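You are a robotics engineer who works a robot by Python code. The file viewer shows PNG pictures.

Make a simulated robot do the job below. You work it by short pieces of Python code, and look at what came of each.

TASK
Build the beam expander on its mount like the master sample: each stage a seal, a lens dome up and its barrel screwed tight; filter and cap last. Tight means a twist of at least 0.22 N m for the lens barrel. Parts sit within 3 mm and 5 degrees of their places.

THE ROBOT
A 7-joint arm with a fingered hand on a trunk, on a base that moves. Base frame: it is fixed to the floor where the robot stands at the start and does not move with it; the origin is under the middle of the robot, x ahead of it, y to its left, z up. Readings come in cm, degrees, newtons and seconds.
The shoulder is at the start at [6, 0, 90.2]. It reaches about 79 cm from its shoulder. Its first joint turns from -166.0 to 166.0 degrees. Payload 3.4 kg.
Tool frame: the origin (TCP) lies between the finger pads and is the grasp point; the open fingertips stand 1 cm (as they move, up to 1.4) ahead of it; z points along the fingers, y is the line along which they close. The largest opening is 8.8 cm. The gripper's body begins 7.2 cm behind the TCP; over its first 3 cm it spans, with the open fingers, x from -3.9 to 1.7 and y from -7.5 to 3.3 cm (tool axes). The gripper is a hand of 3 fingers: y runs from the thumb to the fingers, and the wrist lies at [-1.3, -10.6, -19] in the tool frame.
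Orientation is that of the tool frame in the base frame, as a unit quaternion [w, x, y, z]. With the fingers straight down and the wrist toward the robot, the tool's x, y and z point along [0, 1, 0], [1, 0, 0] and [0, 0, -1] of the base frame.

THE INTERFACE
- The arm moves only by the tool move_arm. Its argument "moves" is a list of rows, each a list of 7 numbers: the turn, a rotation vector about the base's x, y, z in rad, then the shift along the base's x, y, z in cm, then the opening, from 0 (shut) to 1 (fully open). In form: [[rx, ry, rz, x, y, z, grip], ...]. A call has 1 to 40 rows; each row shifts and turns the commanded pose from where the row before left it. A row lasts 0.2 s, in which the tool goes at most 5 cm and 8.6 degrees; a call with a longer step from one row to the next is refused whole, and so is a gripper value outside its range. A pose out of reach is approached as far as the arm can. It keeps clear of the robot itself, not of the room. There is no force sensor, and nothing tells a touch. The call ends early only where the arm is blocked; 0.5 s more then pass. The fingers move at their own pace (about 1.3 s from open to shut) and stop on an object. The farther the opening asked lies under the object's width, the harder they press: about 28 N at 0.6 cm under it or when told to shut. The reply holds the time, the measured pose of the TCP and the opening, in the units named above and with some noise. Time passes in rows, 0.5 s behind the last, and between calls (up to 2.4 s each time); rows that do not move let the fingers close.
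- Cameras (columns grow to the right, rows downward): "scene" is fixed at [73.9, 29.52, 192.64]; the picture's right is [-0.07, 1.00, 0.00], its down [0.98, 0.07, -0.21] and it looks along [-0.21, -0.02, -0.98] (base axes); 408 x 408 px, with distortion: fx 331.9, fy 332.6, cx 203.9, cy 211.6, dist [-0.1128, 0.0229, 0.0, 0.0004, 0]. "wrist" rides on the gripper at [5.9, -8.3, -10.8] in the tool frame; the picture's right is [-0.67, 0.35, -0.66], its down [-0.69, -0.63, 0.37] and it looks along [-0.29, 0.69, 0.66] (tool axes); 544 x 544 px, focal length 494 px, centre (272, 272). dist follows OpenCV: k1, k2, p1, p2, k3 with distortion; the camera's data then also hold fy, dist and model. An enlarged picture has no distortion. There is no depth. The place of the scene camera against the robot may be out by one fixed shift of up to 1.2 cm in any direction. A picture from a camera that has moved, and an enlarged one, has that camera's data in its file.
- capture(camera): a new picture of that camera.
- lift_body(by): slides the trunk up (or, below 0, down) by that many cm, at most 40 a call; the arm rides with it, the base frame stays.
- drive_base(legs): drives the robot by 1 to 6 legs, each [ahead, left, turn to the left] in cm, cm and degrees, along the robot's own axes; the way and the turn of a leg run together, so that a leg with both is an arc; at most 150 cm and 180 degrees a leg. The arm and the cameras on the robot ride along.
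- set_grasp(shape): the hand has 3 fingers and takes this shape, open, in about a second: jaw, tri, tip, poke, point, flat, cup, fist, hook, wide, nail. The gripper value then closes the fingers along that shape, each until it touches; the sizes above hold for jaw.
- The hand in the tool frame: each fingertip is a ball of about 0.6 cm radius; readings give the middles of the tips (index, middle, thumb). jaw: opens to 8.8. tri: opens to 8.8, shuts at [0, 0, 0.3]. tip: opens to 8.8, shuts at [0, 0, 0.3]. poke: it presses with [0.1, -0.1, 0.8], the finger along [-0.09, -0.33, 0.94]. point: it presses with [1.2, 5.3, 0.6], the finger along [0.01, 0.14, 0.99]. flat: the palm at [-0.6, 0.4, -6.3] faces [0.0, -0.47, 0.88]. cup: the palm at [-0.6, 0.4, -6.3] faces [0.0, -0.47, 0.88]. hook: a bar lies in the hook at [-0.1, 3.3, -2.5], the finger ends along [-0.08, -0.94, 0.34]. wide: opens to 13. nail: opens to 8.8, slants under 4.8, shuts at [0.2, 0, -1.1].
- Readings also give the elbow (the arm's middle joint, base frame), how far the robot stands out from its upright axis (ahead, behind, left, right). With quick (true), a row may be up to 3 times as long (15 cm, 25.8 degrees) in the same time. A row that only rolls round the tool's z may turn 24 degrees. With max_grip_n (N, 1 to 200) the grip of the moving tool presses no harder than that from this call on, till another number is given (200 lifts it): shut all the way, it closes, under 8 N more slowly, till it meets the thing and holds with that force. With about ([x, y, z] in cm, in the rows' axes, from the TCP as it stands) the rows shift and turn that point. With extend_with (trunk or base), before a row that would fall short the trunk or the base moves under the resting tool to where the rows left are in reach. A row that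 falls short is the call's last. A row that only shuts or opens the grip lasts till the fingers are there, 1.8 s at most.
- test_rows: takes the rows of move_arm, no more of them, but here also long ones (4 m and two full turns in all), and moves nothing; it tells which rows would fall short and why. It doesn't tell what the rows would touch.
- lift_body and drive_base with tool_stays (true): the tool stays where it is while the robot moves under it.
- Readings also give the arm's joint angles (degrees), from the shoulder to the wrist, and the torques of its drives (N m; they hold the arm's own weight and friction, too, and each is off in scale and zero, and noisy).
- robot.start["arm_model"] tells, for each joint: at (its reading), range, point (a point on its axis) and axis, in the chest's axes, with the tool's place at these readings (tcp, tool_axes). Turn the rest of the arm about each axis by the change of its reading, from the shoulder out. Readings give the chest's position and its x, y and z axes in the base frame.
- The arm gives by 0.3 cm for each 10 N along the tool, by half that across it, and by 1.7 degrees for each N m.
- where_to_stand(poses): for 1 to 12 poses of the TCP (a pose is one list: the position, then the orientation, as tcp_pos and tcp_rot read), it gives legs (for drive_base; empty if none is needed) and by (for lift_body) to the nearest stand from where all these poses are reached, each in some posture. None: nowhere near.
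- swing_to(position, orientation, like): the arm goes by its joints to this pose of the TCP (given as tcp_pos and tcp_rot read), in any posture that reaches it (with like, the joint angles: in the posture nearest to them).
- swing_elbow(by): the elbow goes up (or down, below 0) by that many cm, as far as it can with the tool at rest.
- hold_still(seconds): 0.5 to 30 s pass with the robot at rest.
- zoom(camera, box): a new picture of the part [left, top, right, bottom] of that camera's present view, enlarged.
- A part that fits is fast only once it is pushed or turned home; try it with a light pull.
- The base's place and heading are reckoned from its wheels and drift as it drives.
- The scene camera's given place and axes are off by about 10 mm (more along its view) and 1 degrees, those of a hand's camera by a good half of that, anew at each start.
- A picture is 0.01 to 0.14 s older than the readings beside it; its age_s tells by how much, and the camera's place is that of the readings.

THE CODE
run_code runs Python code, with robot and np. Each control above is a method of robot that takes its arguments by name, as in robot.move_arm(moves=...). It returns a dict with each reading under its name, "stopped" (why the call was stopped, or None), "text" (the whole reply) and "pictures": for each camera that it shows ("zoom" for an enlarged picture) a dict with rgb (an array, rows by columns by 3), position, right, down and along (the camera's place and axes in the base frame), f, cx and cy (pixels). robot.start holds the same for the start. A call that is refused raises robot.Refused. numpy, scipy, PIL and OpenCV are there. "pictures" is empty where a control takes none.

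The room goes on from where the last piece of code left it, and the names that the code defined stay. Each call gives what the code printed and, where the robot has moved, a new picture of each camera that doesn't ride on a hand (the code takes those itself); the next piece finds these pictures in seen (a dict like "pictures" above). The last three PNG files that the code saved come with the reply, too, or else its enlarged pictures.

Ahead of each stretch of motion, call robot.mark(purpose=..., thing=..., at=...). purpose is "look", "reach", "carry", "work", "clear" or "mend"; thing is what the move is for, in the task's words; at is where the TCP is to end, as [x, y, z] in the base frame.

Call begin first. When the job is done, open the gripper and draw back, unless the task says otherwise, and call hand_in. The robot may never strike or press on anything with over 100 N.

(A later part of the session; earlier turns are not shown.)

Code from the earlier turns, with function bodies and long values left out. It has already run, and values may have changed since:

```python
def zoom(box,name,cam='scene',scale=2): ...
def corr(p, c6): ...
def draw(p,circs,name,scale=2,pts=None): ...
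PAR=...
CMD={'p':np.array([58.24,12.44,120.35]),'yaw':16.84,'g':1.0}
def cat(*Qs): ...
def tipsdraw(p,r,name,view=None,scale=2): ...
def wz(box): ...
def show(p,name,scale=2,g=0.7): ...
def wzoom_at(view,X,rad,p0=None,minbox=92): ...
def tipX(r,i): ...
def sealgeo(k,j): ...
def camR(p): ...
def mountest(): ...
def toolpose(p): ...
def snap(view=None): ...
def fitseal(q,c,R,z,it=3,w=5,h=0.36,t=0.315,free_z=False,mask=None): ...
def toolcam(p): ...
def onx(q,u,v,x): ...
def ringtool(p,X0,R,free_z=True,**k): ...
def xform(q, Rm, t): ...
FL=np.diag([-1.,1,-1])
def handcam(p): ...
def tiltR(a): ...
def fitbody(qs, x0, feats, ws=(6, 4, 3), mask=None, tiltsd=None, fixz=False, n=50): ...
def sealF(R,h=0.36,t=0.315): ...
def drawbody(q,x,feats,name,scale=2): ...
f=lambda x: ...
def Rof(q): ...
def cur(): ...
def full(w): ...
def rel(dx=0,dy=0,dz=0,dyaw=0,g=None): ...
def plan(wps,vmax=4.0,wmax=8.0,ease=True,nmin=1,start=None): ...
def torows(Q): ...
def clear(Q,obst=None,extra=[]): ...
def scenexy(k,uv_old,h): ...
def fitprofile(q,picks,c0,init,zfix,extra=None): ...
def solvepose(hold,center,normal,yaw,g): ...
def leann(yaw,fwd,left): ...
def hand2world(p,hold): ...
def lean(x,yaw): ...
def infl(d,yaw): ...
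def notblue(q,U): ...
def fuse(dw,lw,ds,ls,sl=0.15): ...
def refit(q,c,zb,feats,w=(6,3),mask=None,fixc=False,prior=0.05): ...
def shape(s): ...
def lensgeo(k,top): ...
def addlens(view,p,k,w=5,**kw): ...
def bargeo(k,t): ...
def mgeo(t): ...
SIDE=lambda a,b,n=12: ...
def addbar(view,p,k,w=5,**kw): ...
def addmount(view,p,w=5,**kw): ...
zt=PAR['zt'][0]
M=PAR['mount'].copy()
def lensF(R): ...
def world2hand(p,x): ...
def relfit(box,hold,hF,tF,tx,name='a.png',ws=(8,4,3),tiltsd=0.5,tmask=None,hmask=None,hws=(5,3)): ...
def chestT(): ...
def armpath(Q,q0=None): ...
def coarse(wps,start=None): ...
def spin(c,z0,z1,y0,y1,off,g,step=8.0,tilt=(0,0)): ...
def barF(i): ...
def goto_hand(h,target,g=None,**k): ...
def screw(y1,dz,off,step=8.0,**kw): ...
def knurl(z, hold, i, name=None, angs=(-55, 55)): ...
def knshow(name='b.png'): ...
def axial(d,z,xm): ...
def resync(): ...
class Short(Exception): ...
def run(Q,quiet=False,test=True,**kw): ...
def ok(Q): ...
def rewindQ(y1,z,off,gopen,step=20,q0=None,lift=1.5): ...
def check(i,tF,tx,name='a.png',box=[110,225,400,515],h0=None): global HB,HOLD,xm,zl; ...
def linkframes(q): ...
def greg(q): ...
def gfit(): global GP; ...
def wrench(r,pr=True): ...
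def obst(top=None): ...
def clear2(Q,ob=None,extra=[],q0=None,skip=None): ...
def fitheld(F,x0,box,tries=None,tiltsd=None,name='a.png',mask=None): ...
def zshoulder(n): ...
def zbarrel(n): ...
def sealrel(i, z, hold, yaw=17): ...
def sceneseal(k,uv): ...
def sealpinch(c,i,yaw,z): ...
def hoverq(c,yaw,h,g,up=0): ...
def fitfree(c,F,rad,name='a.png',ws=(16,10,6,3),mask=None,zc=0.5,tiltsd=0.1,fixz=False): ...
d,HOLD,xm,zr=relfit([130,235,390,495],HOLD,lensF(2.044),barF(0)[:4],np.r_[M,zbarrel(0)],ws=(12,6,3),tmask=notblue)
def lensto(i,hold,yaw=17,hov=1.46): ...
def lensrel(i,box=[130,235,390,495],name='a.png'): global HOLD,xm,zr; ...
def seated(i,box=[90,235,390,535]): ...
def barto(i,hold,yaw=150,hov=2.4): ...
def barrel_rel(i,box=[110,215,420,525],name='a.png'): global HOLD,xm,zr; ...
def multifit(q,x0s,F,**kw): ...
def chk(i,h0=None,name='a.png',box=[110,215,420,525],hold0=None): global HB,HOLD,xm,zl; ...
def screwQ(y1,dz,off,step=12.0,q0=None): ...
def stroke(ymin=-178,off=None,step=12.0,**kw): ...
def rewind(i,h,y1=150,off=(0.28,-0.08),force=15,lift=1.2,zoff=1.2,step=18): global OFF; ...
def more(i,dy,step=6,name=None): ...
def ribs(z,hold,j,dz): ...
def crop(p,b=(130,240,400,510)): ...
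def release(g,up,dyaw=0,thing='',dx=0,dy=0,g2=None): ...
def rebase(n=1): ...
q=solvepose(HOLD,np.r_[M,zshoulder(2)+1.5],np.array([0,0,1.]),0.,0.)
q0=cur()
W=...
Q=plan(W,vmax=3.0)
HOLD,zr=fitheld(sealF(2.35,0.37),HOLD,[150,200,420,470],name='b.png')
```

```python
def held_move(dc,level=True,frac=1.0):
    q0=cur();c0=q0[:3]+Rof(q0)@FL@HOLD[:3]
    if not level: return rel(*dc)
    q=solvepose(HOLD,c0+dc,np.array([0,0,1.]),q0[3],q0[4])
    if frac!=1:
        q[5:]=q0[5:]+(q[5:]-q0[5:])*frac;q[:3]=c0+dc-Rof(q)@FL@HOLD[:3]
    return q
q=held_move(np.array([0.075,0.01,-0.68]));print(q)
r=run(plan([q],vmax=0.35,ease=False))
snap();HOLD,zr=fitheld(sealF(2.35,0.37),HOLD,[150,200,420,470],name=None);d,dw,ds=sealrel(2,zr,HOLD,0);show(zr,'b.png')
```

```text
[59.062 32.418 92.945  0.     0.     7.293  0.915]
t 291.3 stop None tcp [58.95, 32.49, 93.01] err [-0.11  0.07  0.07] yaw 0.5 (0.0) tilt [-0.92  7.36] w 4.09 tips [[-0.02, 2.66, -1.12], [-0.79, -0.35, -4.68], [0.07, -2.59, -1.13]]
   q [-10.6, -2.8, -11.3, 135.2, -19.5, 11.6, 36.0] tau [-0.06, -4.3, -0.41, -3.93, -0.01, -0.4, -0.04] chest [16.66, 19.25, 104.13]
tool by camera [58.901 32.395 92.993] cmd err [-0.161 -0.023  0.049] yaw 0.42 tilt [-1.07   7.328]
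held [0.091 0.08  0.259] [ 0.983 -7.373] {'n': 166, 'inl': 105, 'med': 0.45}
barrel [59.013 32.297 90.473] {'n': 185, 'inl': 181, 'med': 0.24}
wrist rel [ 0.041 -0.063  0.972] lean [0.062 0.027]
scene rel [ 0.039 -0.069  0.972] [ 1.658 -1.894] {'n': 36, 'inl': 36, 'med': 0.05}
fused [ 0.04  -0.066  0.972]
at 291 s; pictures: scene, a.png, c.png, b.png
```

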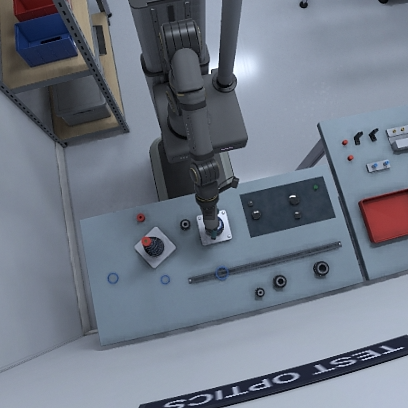

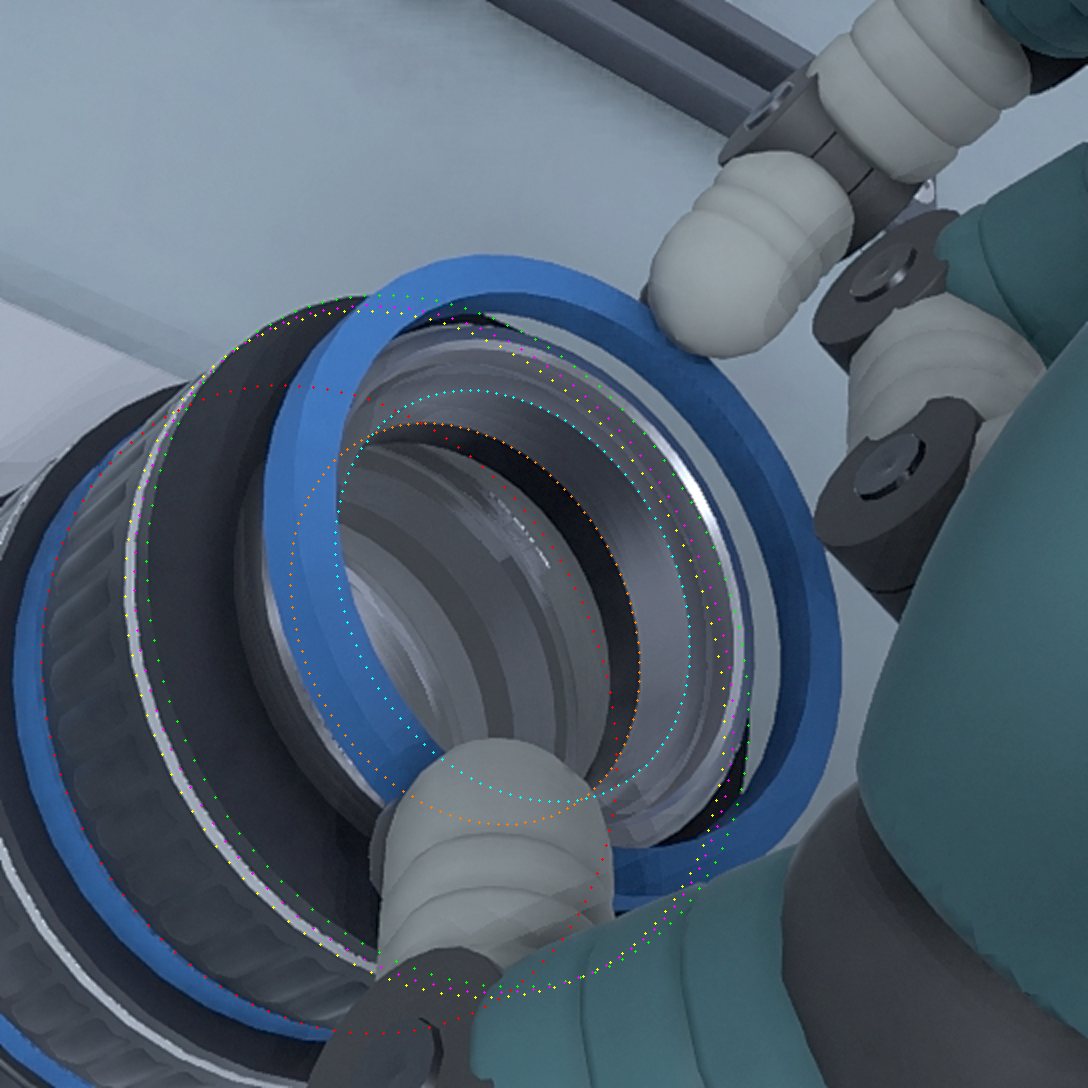

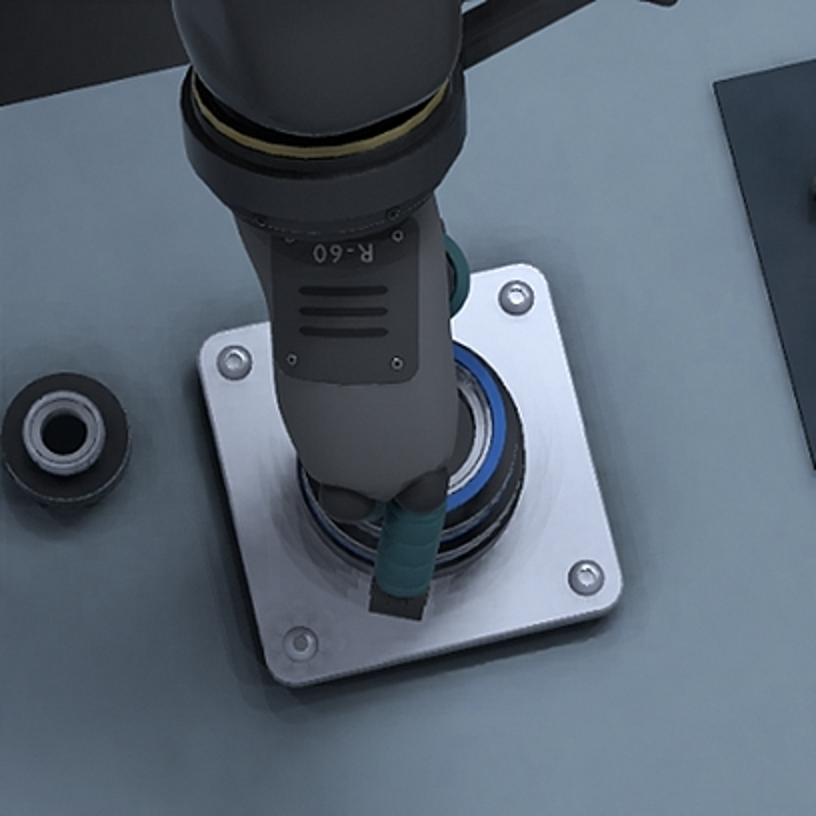

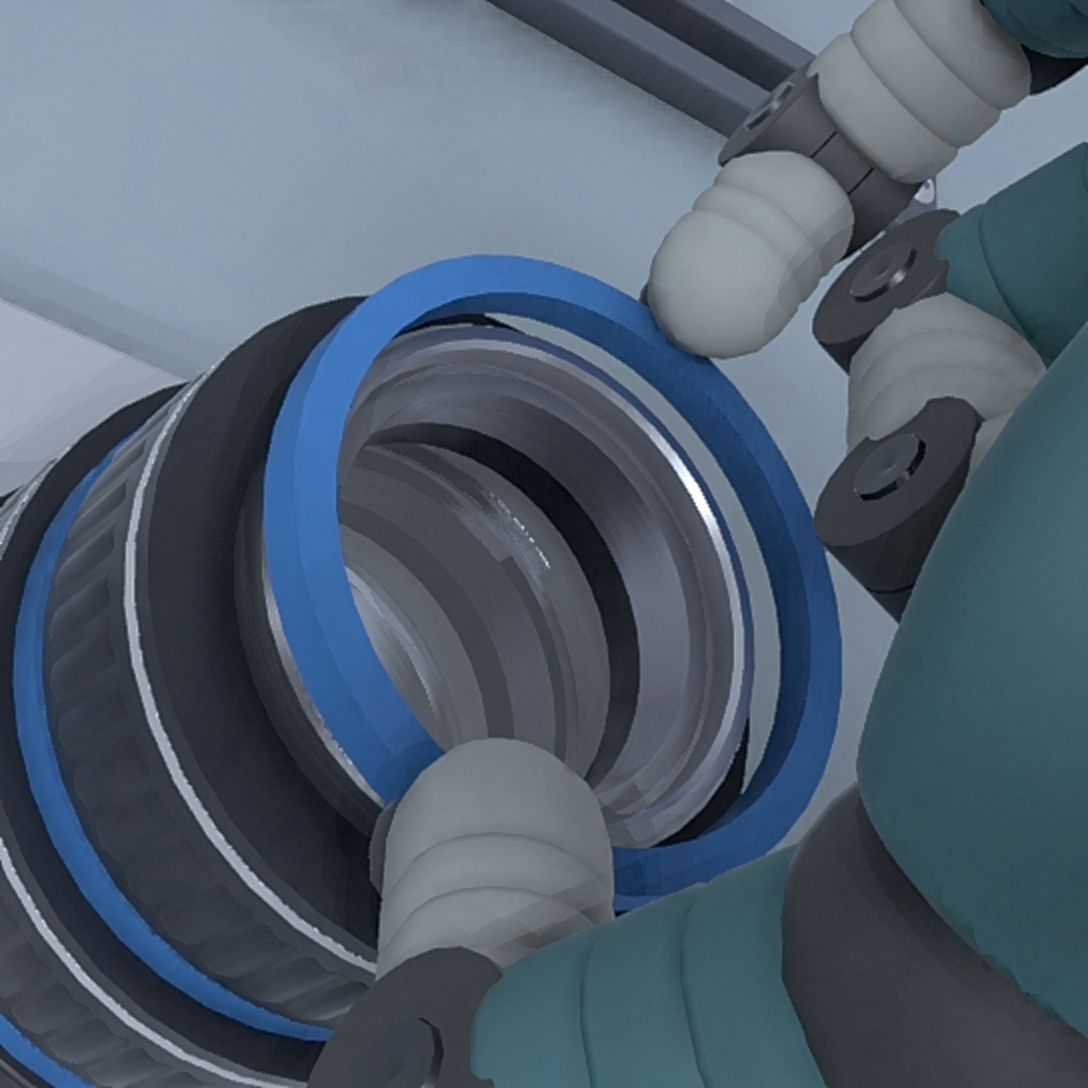

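```python
r=run(plan([rel(-0.04,0.06,-0.05),rel(-0.04,0.065,-0.7)],vmax=0.22,ease=False))
snap();HOLD,zr=fitheld(sealF(2.35,0.37),HOLD,[150,200,420,470],name=None);d,dw,ds=sealrel(2,zr,HOLD,0);show(zr,'b.png')
```

```text
t 292.7 stop None tcp [59.02, 32.47, 92.29] err [-0.   -0.01  0.05] yaw 0.5 (0.0) tilt [-0.92  7.36] w 4.05 tips [[0.1, 2.61, -1.12], [-0.79, -0.35, -4.68], [0.19, -2.63, -1.07]]
   q [-10.3, -1.4, -11.1, 135.4, -21.0, 10.1, 37.6] tau [0.51, -4.2, -0.24, -4.7, -0.15, -0.31, 0.02] chest [16.64, 19.26, 104.13]
tool by camera [58.95  32.36  92.225] cmd err [-0.072 -0.123 -0.019] yaw 0.31 tilt [-1.022  7.376]
held [-0.011 -0.142  0.399] [-0.161 -4.156] {'n': 90, 'inl': 59, 'med': 0.54}
barrel [59.005 32.219 90.45 ] {'n': 179, 'inl': 174, 'med': 0.26}
wrist rel [-0.123  0.06   0.383] lean [ 1.187 -3.229]
scene rel [ 0.039 -0.044  0.383] [5.366 1.718] {'n': 36, 'inl': 36, 'med': 0.22}
fused [ 0.012 -0.027  0.221]
at 293 s; pictures: scene, a.png, c.png, b.png
```

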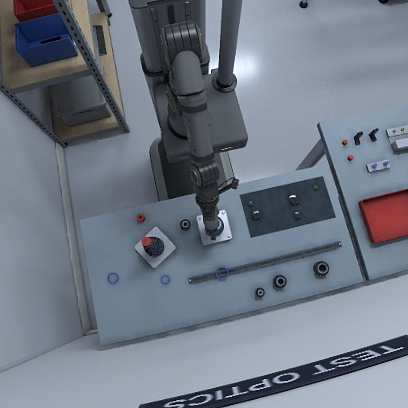

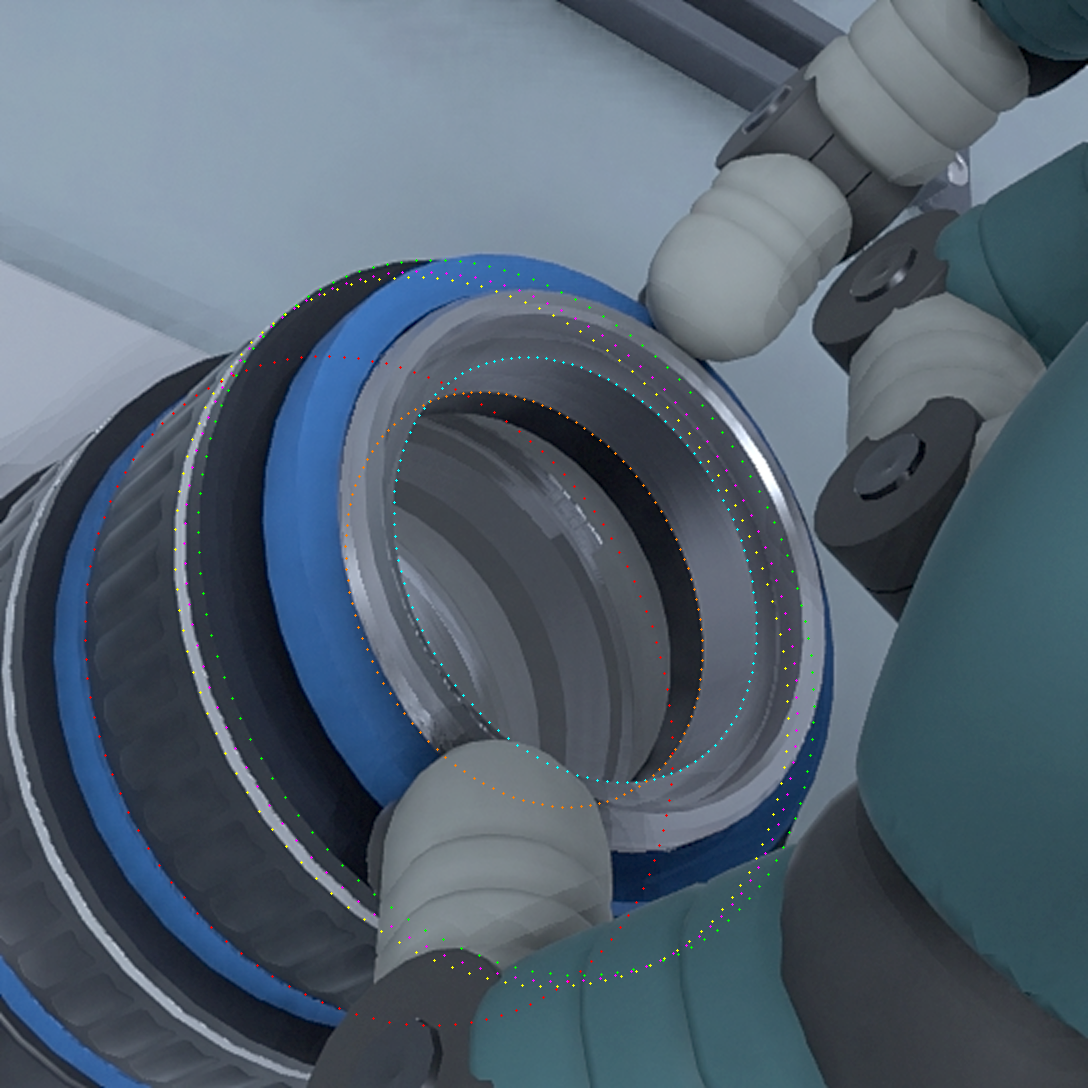

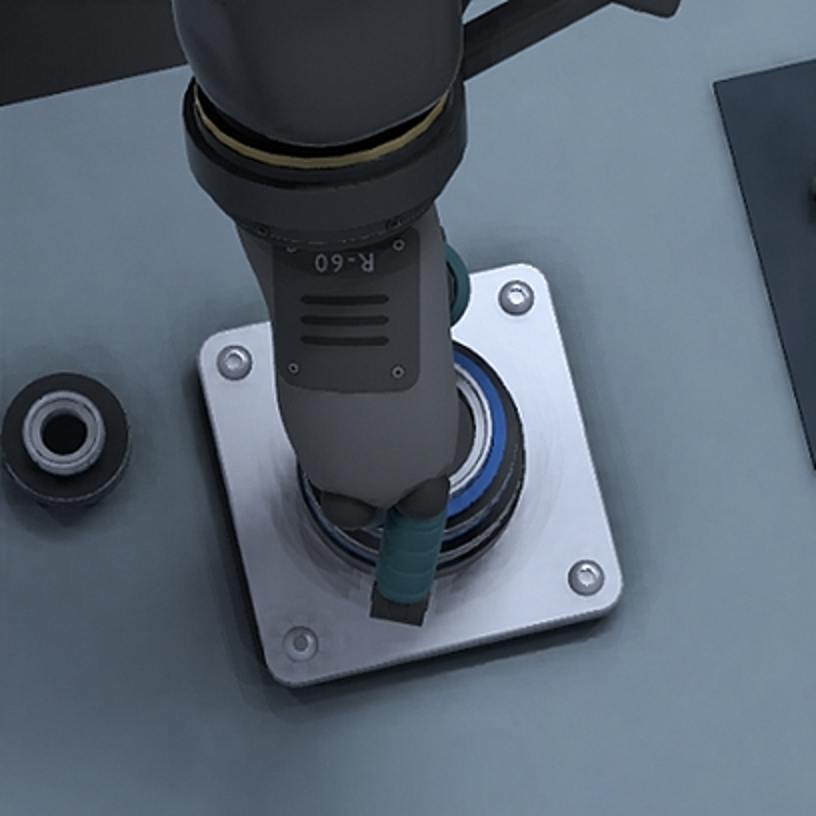

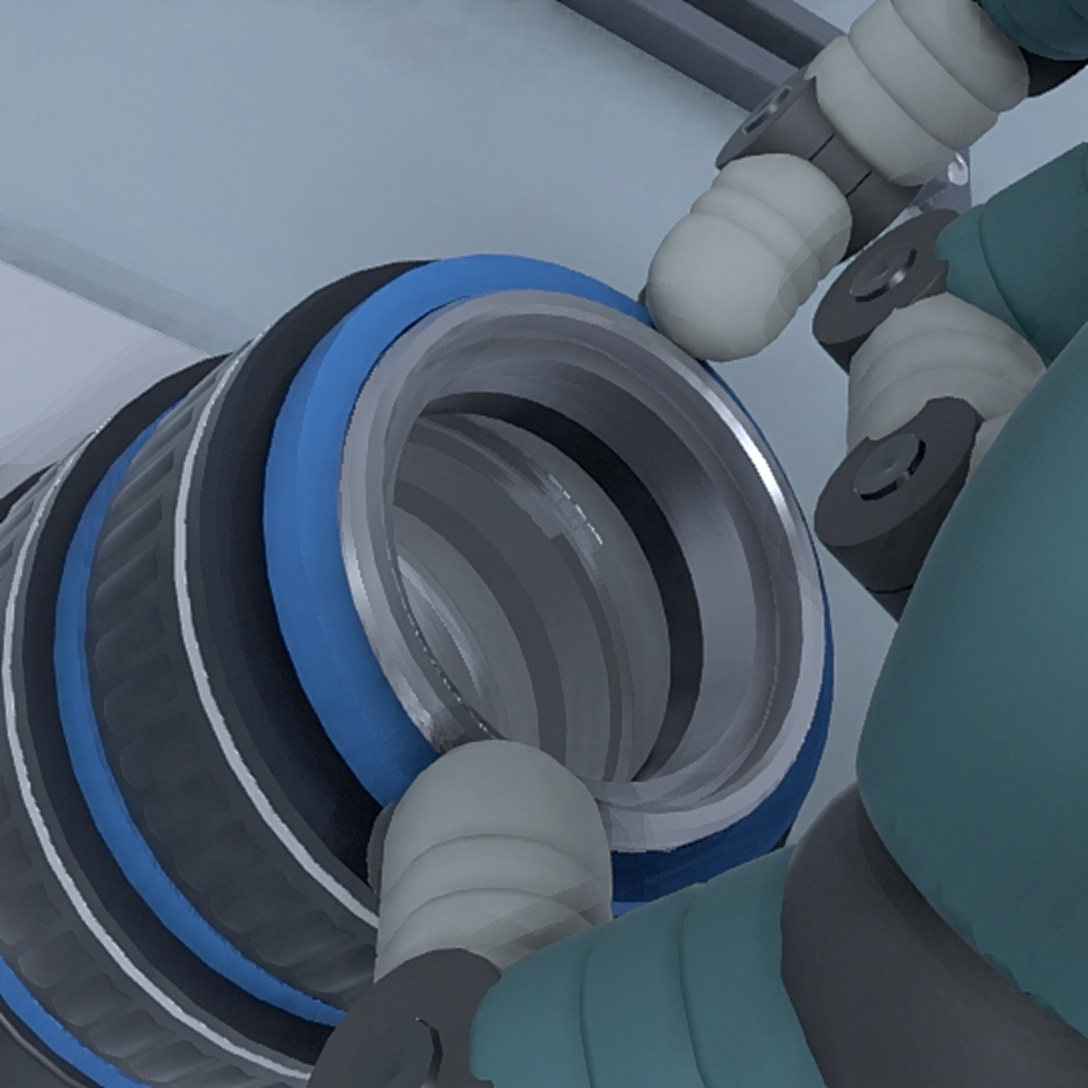

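```python
r=release(0.56,3.4,6,'third seal',g2=0.8)
snap();z=wz([90,225,400,535]);show(z,'b.png');zoom([180,188,248,256],'c.png')
```

```text
t 295.0 stop None tcp [59.04, 32.38, 95.65] err [ 0.02 -0.1   0.01] yaw 6.5 (6.0) tilt [-0.08 -0.09] w 7.07 tips [[0.02, 4.12, 0.3], [-0.8, -0.26, -3.97], [-0.01, -4.12, 0.17]]
   q [-10.0, -5.8, -8.1, 132.2, -25.2, 19.0, 33.5] tau [0.0, -3.94, -0.27, -4.46, -0.03, -0.19, -0.04] chest [16.66, 19.25, 104.13]
tool by camera [59.039 32.27  95.692] cmd err [ 0.018 -0.213  0.048] yaw 6.45 tilt [-0.183 -0.07 ]
at 295 s; pictures: scene, b.png, c.png
```

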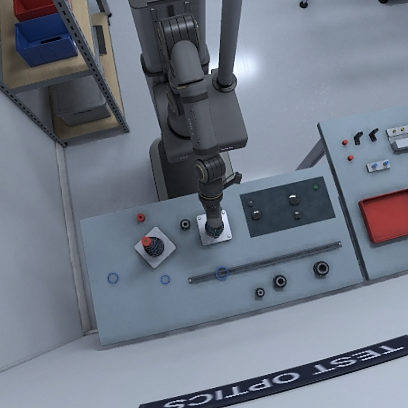

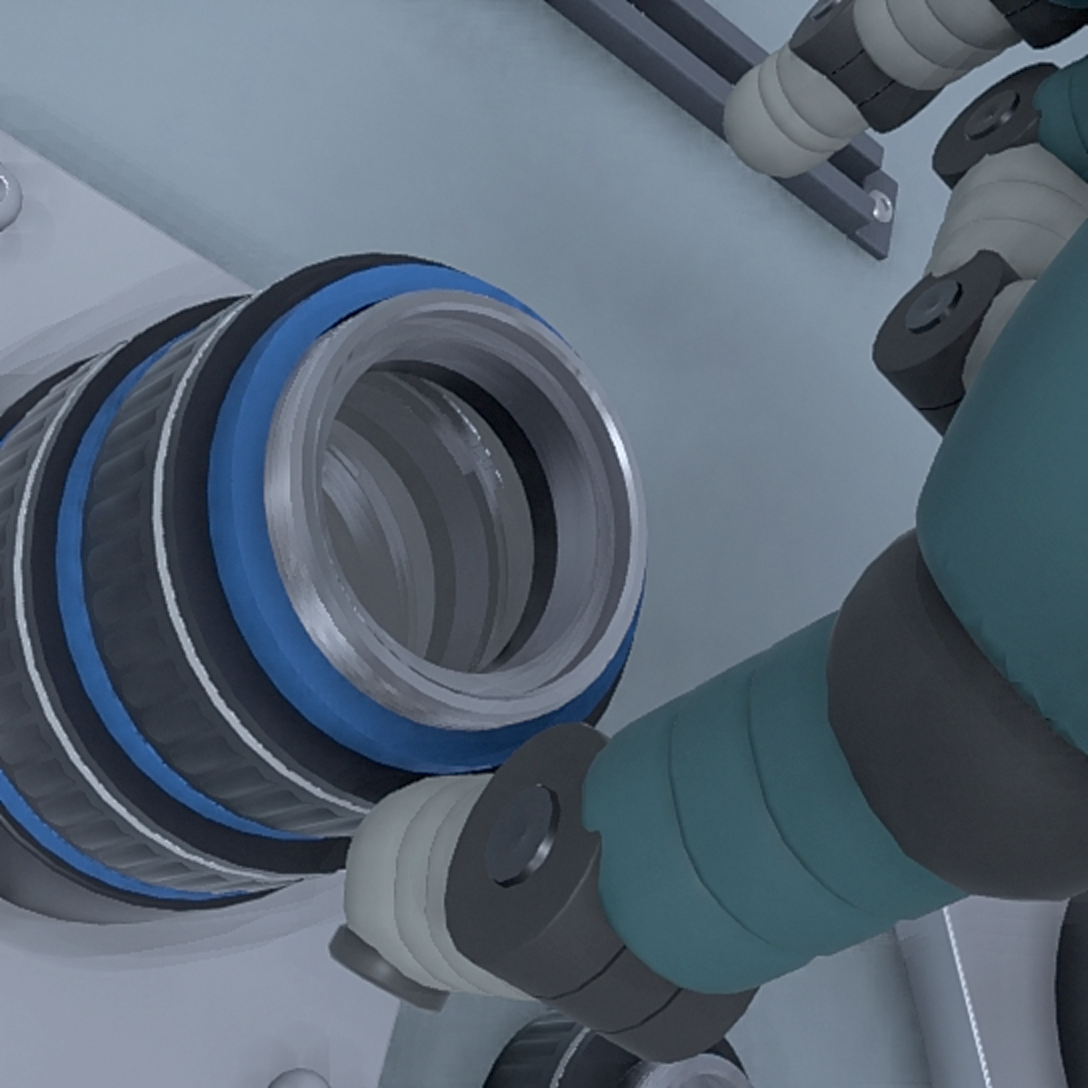

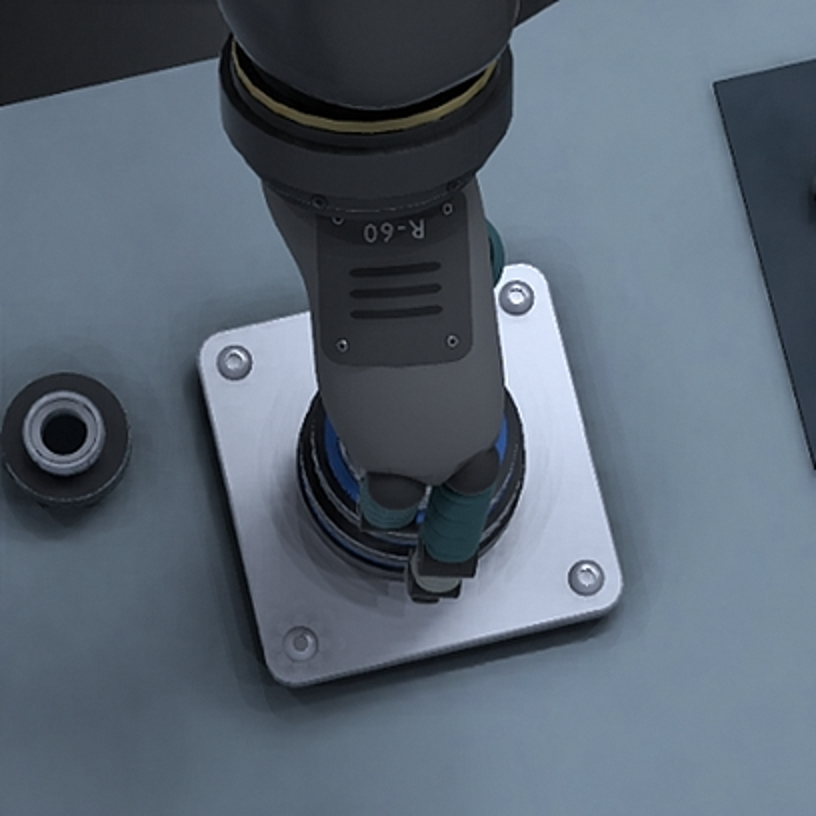

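```python
def sealseated(i,z=None,box=[90,225,400,535],name='a.png'):
    if z is None: snap();z=wz(box)
    qw=corr(z,PAR['cw']);F=barF(i-1);R=2.95-0.3*i
    xb,info=multifit(qw,[np.r_[M,zbarrel(i-1)+dz,0,0] for dz in(0,-0.12,0.12)],F,ws=(12,6,3),tiltsd=0.1,mask=notblue);print('barrel',xb[:3],info)
    S=[(R,0,'near','nblue',-1,4,dict(span=95)),(R-0.313,0.37,'near','blue',1,4,dict(span=80)),(R,0.37,'all','blue',-1,4,dict(angs=SIDE(100,125,12)))]
    xs,i2=multifit(qw,[np.r_[xb[:3]+[0,0,1.773+dz],0,0] for dz in(0,0.1,0.2)],S,ws=(6,4,3),tiltsd=2)
    d=xs[:3]-xb[:3]-[0,0,1.773];print('seal',d,np.degrees(xs[3:]),i2);axial(d,z,xs)
    draw(qw,[(xb[:2],R,xb[2]+1.773),(xb[:2],R,xb[2]+1.773+0.37),(xb[:2],R-0.313,xb[2]+1.773+0.37)],name)
sealseated(2,z)
```

```text
barrel [59.086 32.222 90.565] {'n': 200, 'inl': 194, 'med': 0.24}
seal [-0.05   0.056  0.14 ] [0.738 1.01 ] {'n': 117, 'inl': 93, 'med': 0.44}
on axis: height 0.049, side 0.027
at 295 s; pictures: a.png
```

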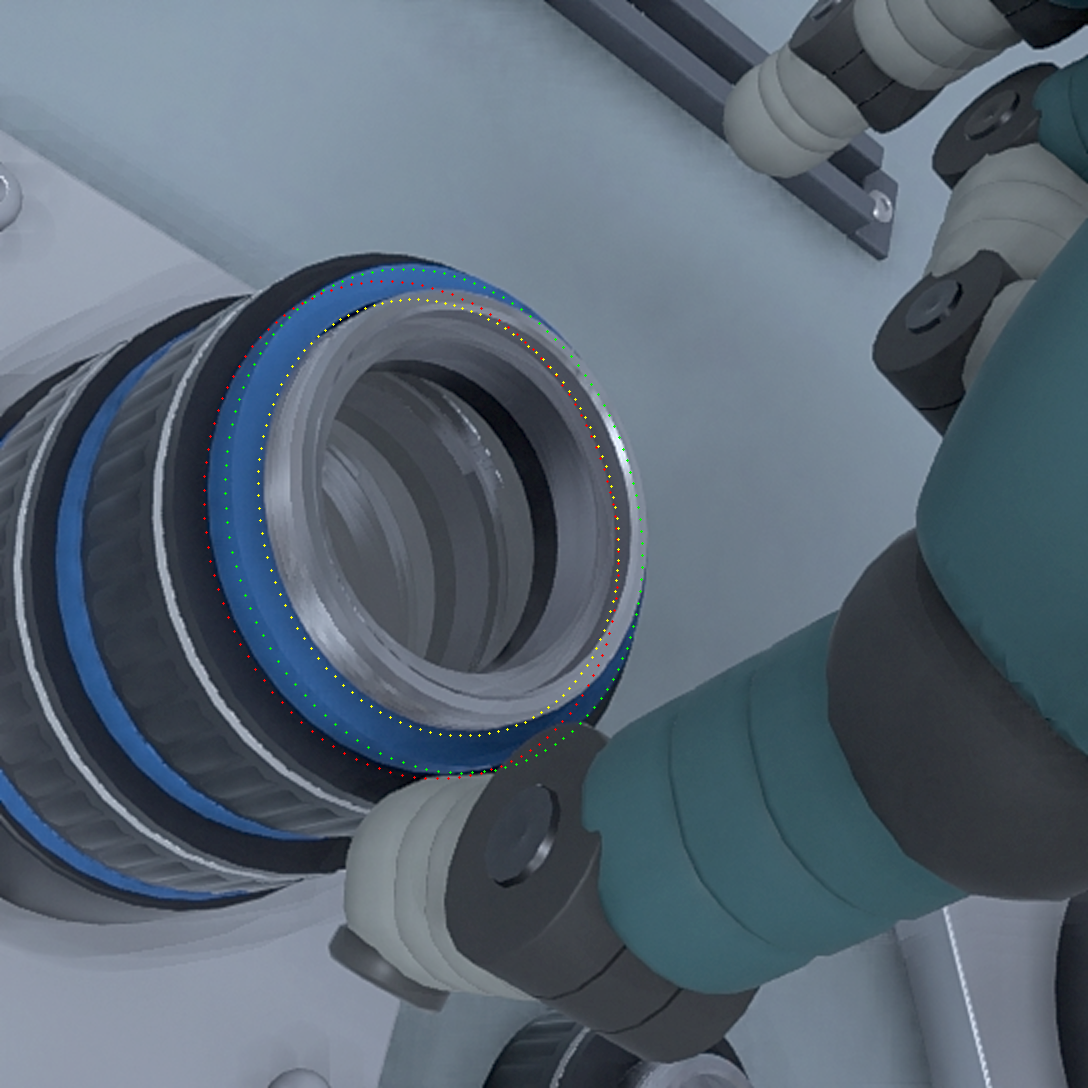

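```python
c=np.r_[PAR['lensd'],zt+0.2];g=(2*1.744+1.2)/8.8
q=hoverq(c,48.,(0.2,0,-1.15),g,2.2)
robot.mark(purpose='reach',thing='third lens',at=list(q[:3]-[0,0,2.2]))
shape('jaw')
Q=plan([np.r_[cur()[:2]+[-2.5,6],96,15,0.85,0,0],np.r_[q[:2]+[1,-2.5],q[2]+1.8,45,g,0,0],q]);print(clear2(Q,skip=(1,99)))
r=run(Q)
x,h,z=fitfree(c,lensF(1.744),2.7)
```

```text
t 295.9 stop None tcp [59.04, 32.38, 95.64] err [ 0.02 -0.1  -0.  ] yaw 6.5 (6.0) tilt [-0.24 -0.09] w 7.8 tips [[0.46, 4.96, 0.21], [-0.88, 4.47, 0.48], [-0.03, -5.05, 0.09]]
   q [-10.1, -5.8, -8.1, 132.2, -25.1, 19.0, 33.4] tau [0.52, -4.56, -0.15, -4.24, -0.12, -0.32, 0.0] chest [16.66, 19.25, 104.13]
('n', 9, 'sample', (15.9, 0, [-0.6, -0.5, -7]), 'stack', (1.9, 0, [0, np.float64(4.776494055309614), 0.0]), 'forearm', (18.2, 0), 'ikerr', 0.0, array([-37.,  17.,   3., 120., -46.,   9.,  53.]))
t 298.6 stop None tcp [47.5, 58.99, 88.67] err [0.08 0.22 0.09] yaw 48.4 (48.0) tilt [-0.21  0.08] w 4.64 tips [[0.45, 2.83, 0.24], [-0.84, 2.99, 0.26], [0.06, -3.01, 0.2]]
   q [-37.0, 17.1, 3.1, 119.7, -40.7, 8.6, 46.8] tau [0.02, -7.32, -0.35, -4.24, -0.14, -0.14, 0.03] chest [16.65, 19.29, 104.13]
tool by camera [47.44  59.022 88.647] cmd err [0.016 0.249 0.072] yaw 48.37 tilt [-0.203  0.174]
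world [47.577 58.834 85.082] {'n': 134, 'inl': 134, 'med': 0.01} hand [ 0.201 -0.114 -3.551]
at 299 s; pictures: scene, a.png
```

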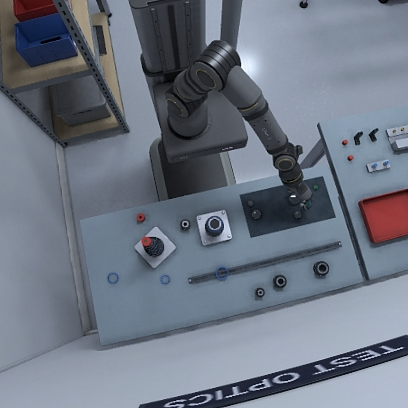

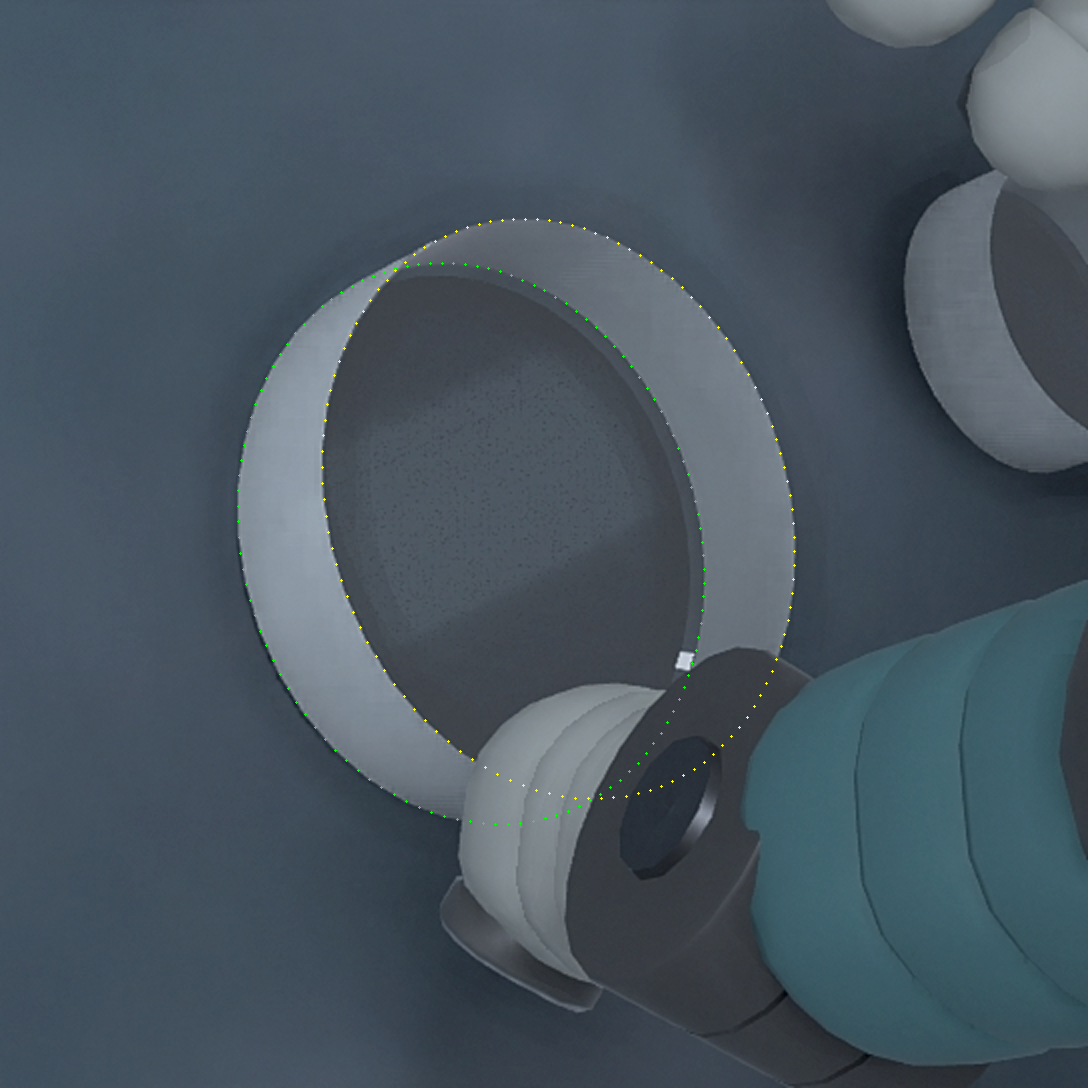

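```python
def grab(h,target,force,thing,at,F,lift=1.5,box=[150,235,390,475]):
    global HOLD,zr
    qg=goto_hand(h,target);print(qg)
    Q=plan([np.r_[qg[:2],qg[2]+0.9,qg[3:]],qg],vmax=1.3);qc=qg.copy();qc[4]=0
    r=run(cat(Q,np.array([qg,qg,qc,qc])),max_grip_n=force)
    robot.mark(purpose='carry',thing=thing,at=[float(a) for a in at])
    r=run(plan([rel(0,0,lift)],vmax=1.0))
    snap();HOLD,zr=fitheld(F,np.r_[target,0,0],box)
grab(h,(0.2,0,-1.17),8,'third lens',[M[0],M[1],zshoulder(2)+1.8],lensF(1.744))
```

```text
[47.349 58.687 86.194 48.     0.533  0.     0.   ]
t 301.1 stop None tcp [47.29, 58.74, 86.33] err [-0.06  0.05  0.14] yaw 48.4 (48.0) tilt [-0.11  0.04] w 2.94 tips [[0.48, 1.87, 0.29], [-0.93, 2.0, 0.31], [0.0, -2.22, 0.18]]
   q [-48.1, 20.7, -8.8, 120.6, -46.0, 3.5, 54.7] tau [0.52, -7.94, -0.72, -3.85, -0.05, -0.17, -0.01] chest [16.65, 19.3, 104.13]
t 302.0 stop None tcp [47.34, 58.61, 87.78] err [-0.01 -0.08  0.09] yaw 48.3 (48.0) tilt [-0.11  0.04] w 2.91 tips [[0.48, 1.87, 0.29], [-0.93, 2.0, 0.31], [0.0, -2.22, 0.18]]
   q [-41.1, 18.1, -1.2, 120.4, -43.6, 6.7, 50.5] tau [0.85, -8.47, -0.06, -4.07, -0.02, -0.13, -0.08] chest [16.66, 19.3, 104.13]
tool by camera [47.24  58.679 87.74 ] cmd err [-0.109 -0.008  0.045] yaw 48.23 tilt [-0.131 -0.076]
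held [ 0.288 -0.029 -1.041] [0.042 0.093] {'n': 83, 'inl': 83, 'med': 0.07}
at 302 s; pictures: scene, a.png
```

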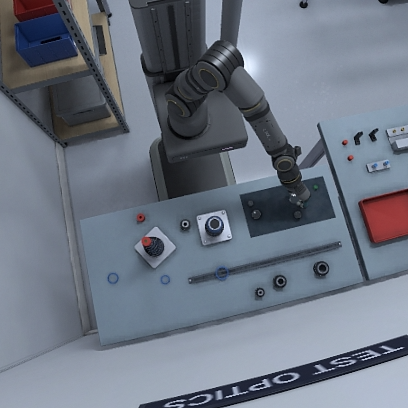

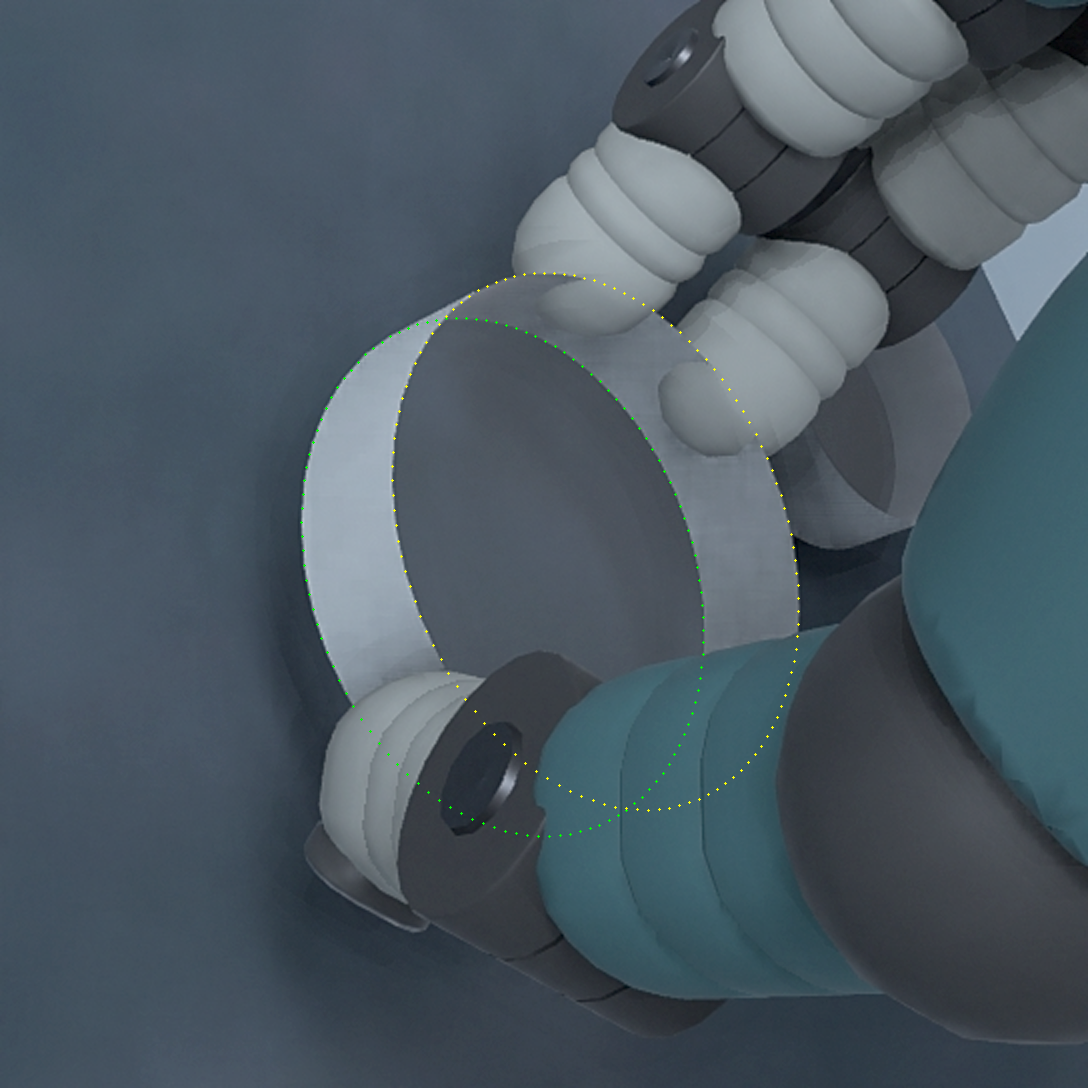

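```python
def carrylens(i,yaw,hov=1.45):
    q=lensto(i,HOLD,yaw,hov);q0=cur();u=q[:2]-q0[:2];L=np.linalg.norm(u)
    W=[np.r_[q0[:2]+u*0.12,q0[2]+(q[2]+1.5-q0[2])*0.45,q0[3]+(yaw-q0[3])*0.15,0,0,0],np.r_[q[:2]-u/L*5.5,q[2]+1.5,yaw+(q0[3]-yaw)*0.15,0,0,0],np.r_[q[:2]-u/L*0.3,q[2]+0.7,q[3:]],q]
    Q=plan(W,vmax=3.5);print(q,clear2(Q,skip=(0,len(Q)-3)));return run(Q)
r=carrylens(2,35.)
d=lensrel(2)
```

```text
[58.919 32.54  94.867 35.     0.     0.     0.   ] ('n', 11, 'sample', (14.8, 11, [-1, -6.5, -13.5]), 'stack', (4.7, 8, [0, np.float64(0.6), 0.0]), 'forearm', (17.5, 11), 'ikerr', 0.0, array([  4.,  -3.,  -4., 131.,  42.,  23., -61.]))
t 304.8 stop None tcp [59.02, 32.34, 94.93] err [ 0.1  -0.2   0.06] yaw 35.5 (35.0) tilt [-0.1   0.05] w 2.66 tips [[0.51, 1.8, 0.32], [-0.98, 2.04, 0.36], [-0.04, -2.23, 0.29]]
   q [7.1, -2.2, -1.6, 130.0, 42.4, 24.4, -62.2] tau [0.13, -5.04, -0.07, -4.14, 0.02, -0.16, 0.05] chest [16.66, 19.25, 104.13]
tool by camera [59.028 32.408 94.935] cmd err [ 0.109 -0.132  0.067] yaw 35.38 tilt [-0.172  0.199]
target [59.153 32.369 90.497] {'n': 120, 'inl': 115, 'med': 0.24} | held [ 0.182 -0.12  -0.839] [0.234 0.171] {'n': 28, 'inl': 21, 'med': 0.54}
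rel [-0.043 -0.17   3.584] lean [-0.183 -0.428] los [ 0.583  0.016 -0.812]
rel to shoulder [-0.043 -0.17   1.811]
at 305 s; pictures: scene, a.png
```

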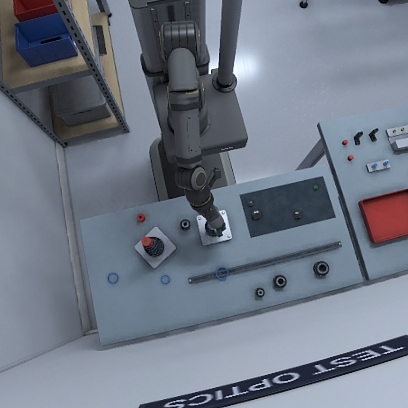

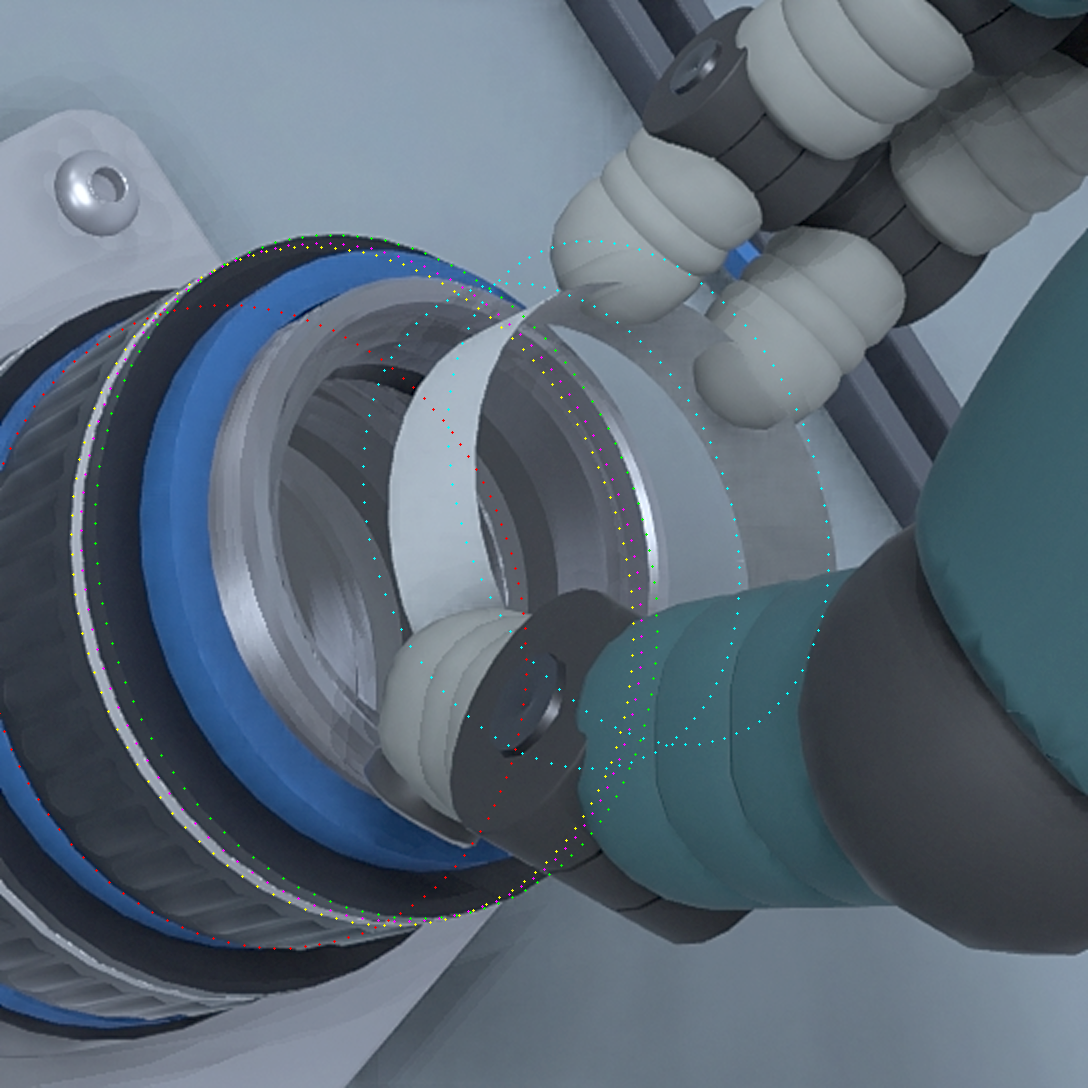

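```python
def fitlens(i,z,hold,name='b.png',wide=True):
    F=lensF(2.344-0.3*i);hq=handcam(z)
    offs=[(0,0,0)]+([(a,b,c) for a in(-0.15,0,0.15,0.3) for b in(-0.15,0,0.1) for c in(-0.15,0)] if wide else [])
    x,info=multifit(hq,[hold+np.r_[o,0,0] for o in offs],F,ws=(10,6,3),tiltsd=4)
    print('held',x[:3],np.degrees(x[3:]),info)
    if name: drawbody(hq,x,F,name)
    return x
HOLD=fitlens(2,zr,np.r_[0.288,-0.029,-1.041,0,0])
xr=hand2world(zr,HOLD);print(xr[:3]-xm[:3]-[0,0,1.773],lean(xr,35))
```

```text
held [ 0.574 -0.014 -1.136] [-0.439  1.266] {'n': 67, 'inl': 62, 'med': 0.24}
[ 0.27  -0.428  1.513] [ 0.497 -1.518]
at 305 s; pictures: b.png
```

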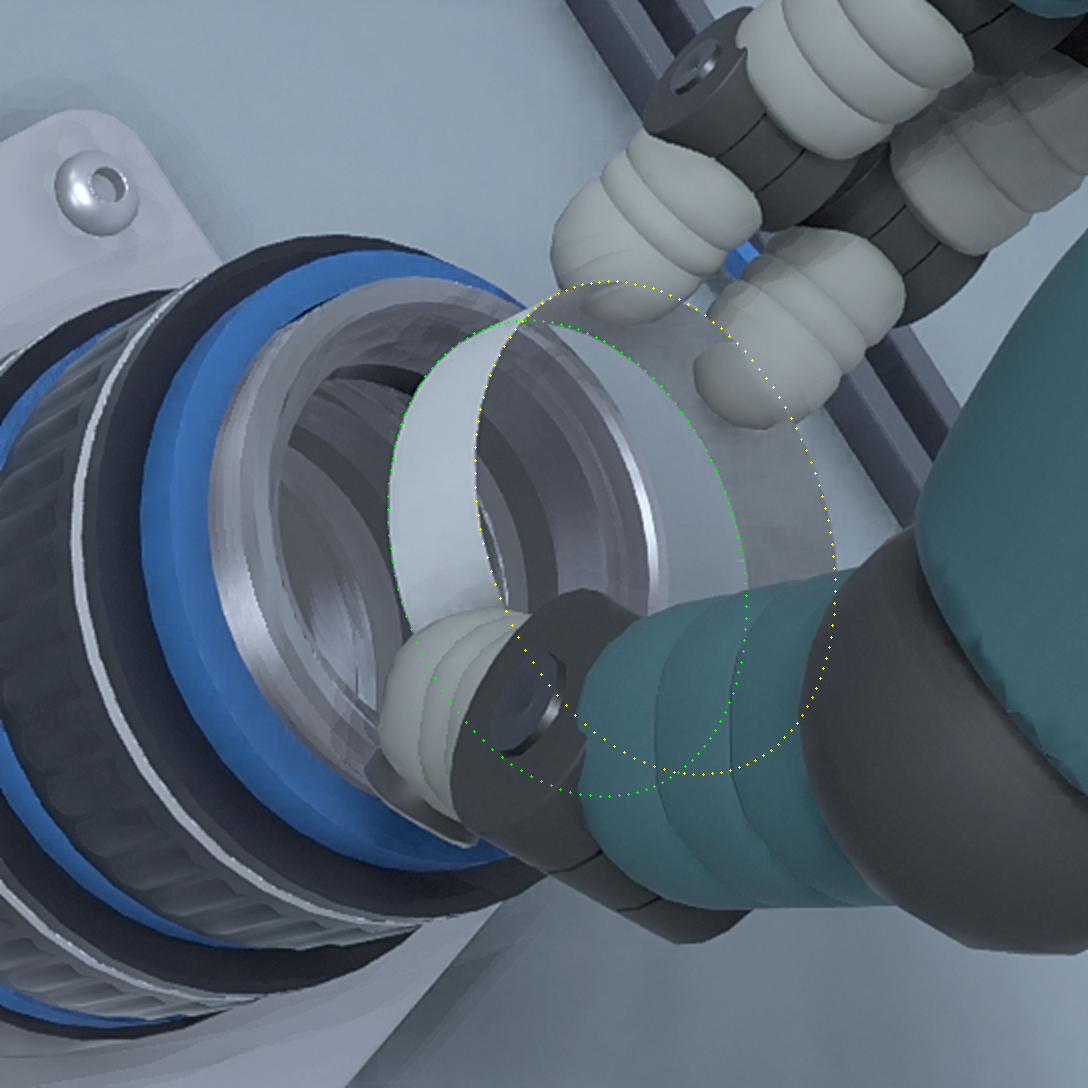

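```python
def lensrel(i,box=[130,235,390,495],name='a.png',wide=True):
    global HOLD,zr,xm
    snap();zr=wz(box);qw=corr(zr,PAR['cw']);tF=barF(i-1)[:4]
    xm,i1=multifit(qw,[np.r_[M,zbarrel(i-1)+dz,0,0] for dz in(0,-0.12,0.12)],tF,ws=(12,6,3),tiltsd=0.1,mask=notblue)
    HOLD=fitlens(i,zr,HOLD,None,wide);xr=hand2world(zr,HOLD);d=xr[:3]-xm[:3]-[0,0,1.773]
    print('target',xm[:3],i1,'rel to shoulder',d,'lean',lean(xr,CMD['yaw']))
    if name: draw(qw,[(xm[:2],f[0],xm[2]+f[1]) for f in tF[:2]]+[(xr[:2],f[0],xr[2]+f[1]) for f in lensF(2.344-0.3*i)[:2]],name)
    return d
r=run(plan([rel(-0.25,0.4,-0.25),rel(-0.27,0.43,-0.5)],vmax=0.4,ease=False))
d=lensrel(2)
```

```text
t 305.9 stop None tcp [58.56, 32.85, 94.47] err [-0.09 -0.12  0.1 ] yaw 35.5 (35.0) tilt [-0.1   0.05] w 2.77 tips [[0.51, 1.8, 0.32], [-0.88, 2.06, 0.39], [-0.04, -2.23, 0.29]]
   q [6.5, -2.1, -1.0, 131.1, 43.4, 22.9, -62.4] tau [0.18, -4.67, -0.04, -3.92, 0.18, -0.14, -0.03] chest [16.66, 19.25, 104.13]
tool by camera [58.626 33.013 94.375] cmd err [-0.023  0.043  0.007] yaw 35.50 tilt [-0.177  0.115]
held [ 0.592  0.1   -1.298] [-0.224  4.093] {'n': 78, 'inl': 67, 'med': 0.2}
target [59.123 32.468 90.462] {'n': 120, 'inl': 114, 'med': 0.24} rel to shoulder [0.002 0.132 0.825] lean [ 0.363 -4.277]
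at 306 s; pictures: scene, a.png
```

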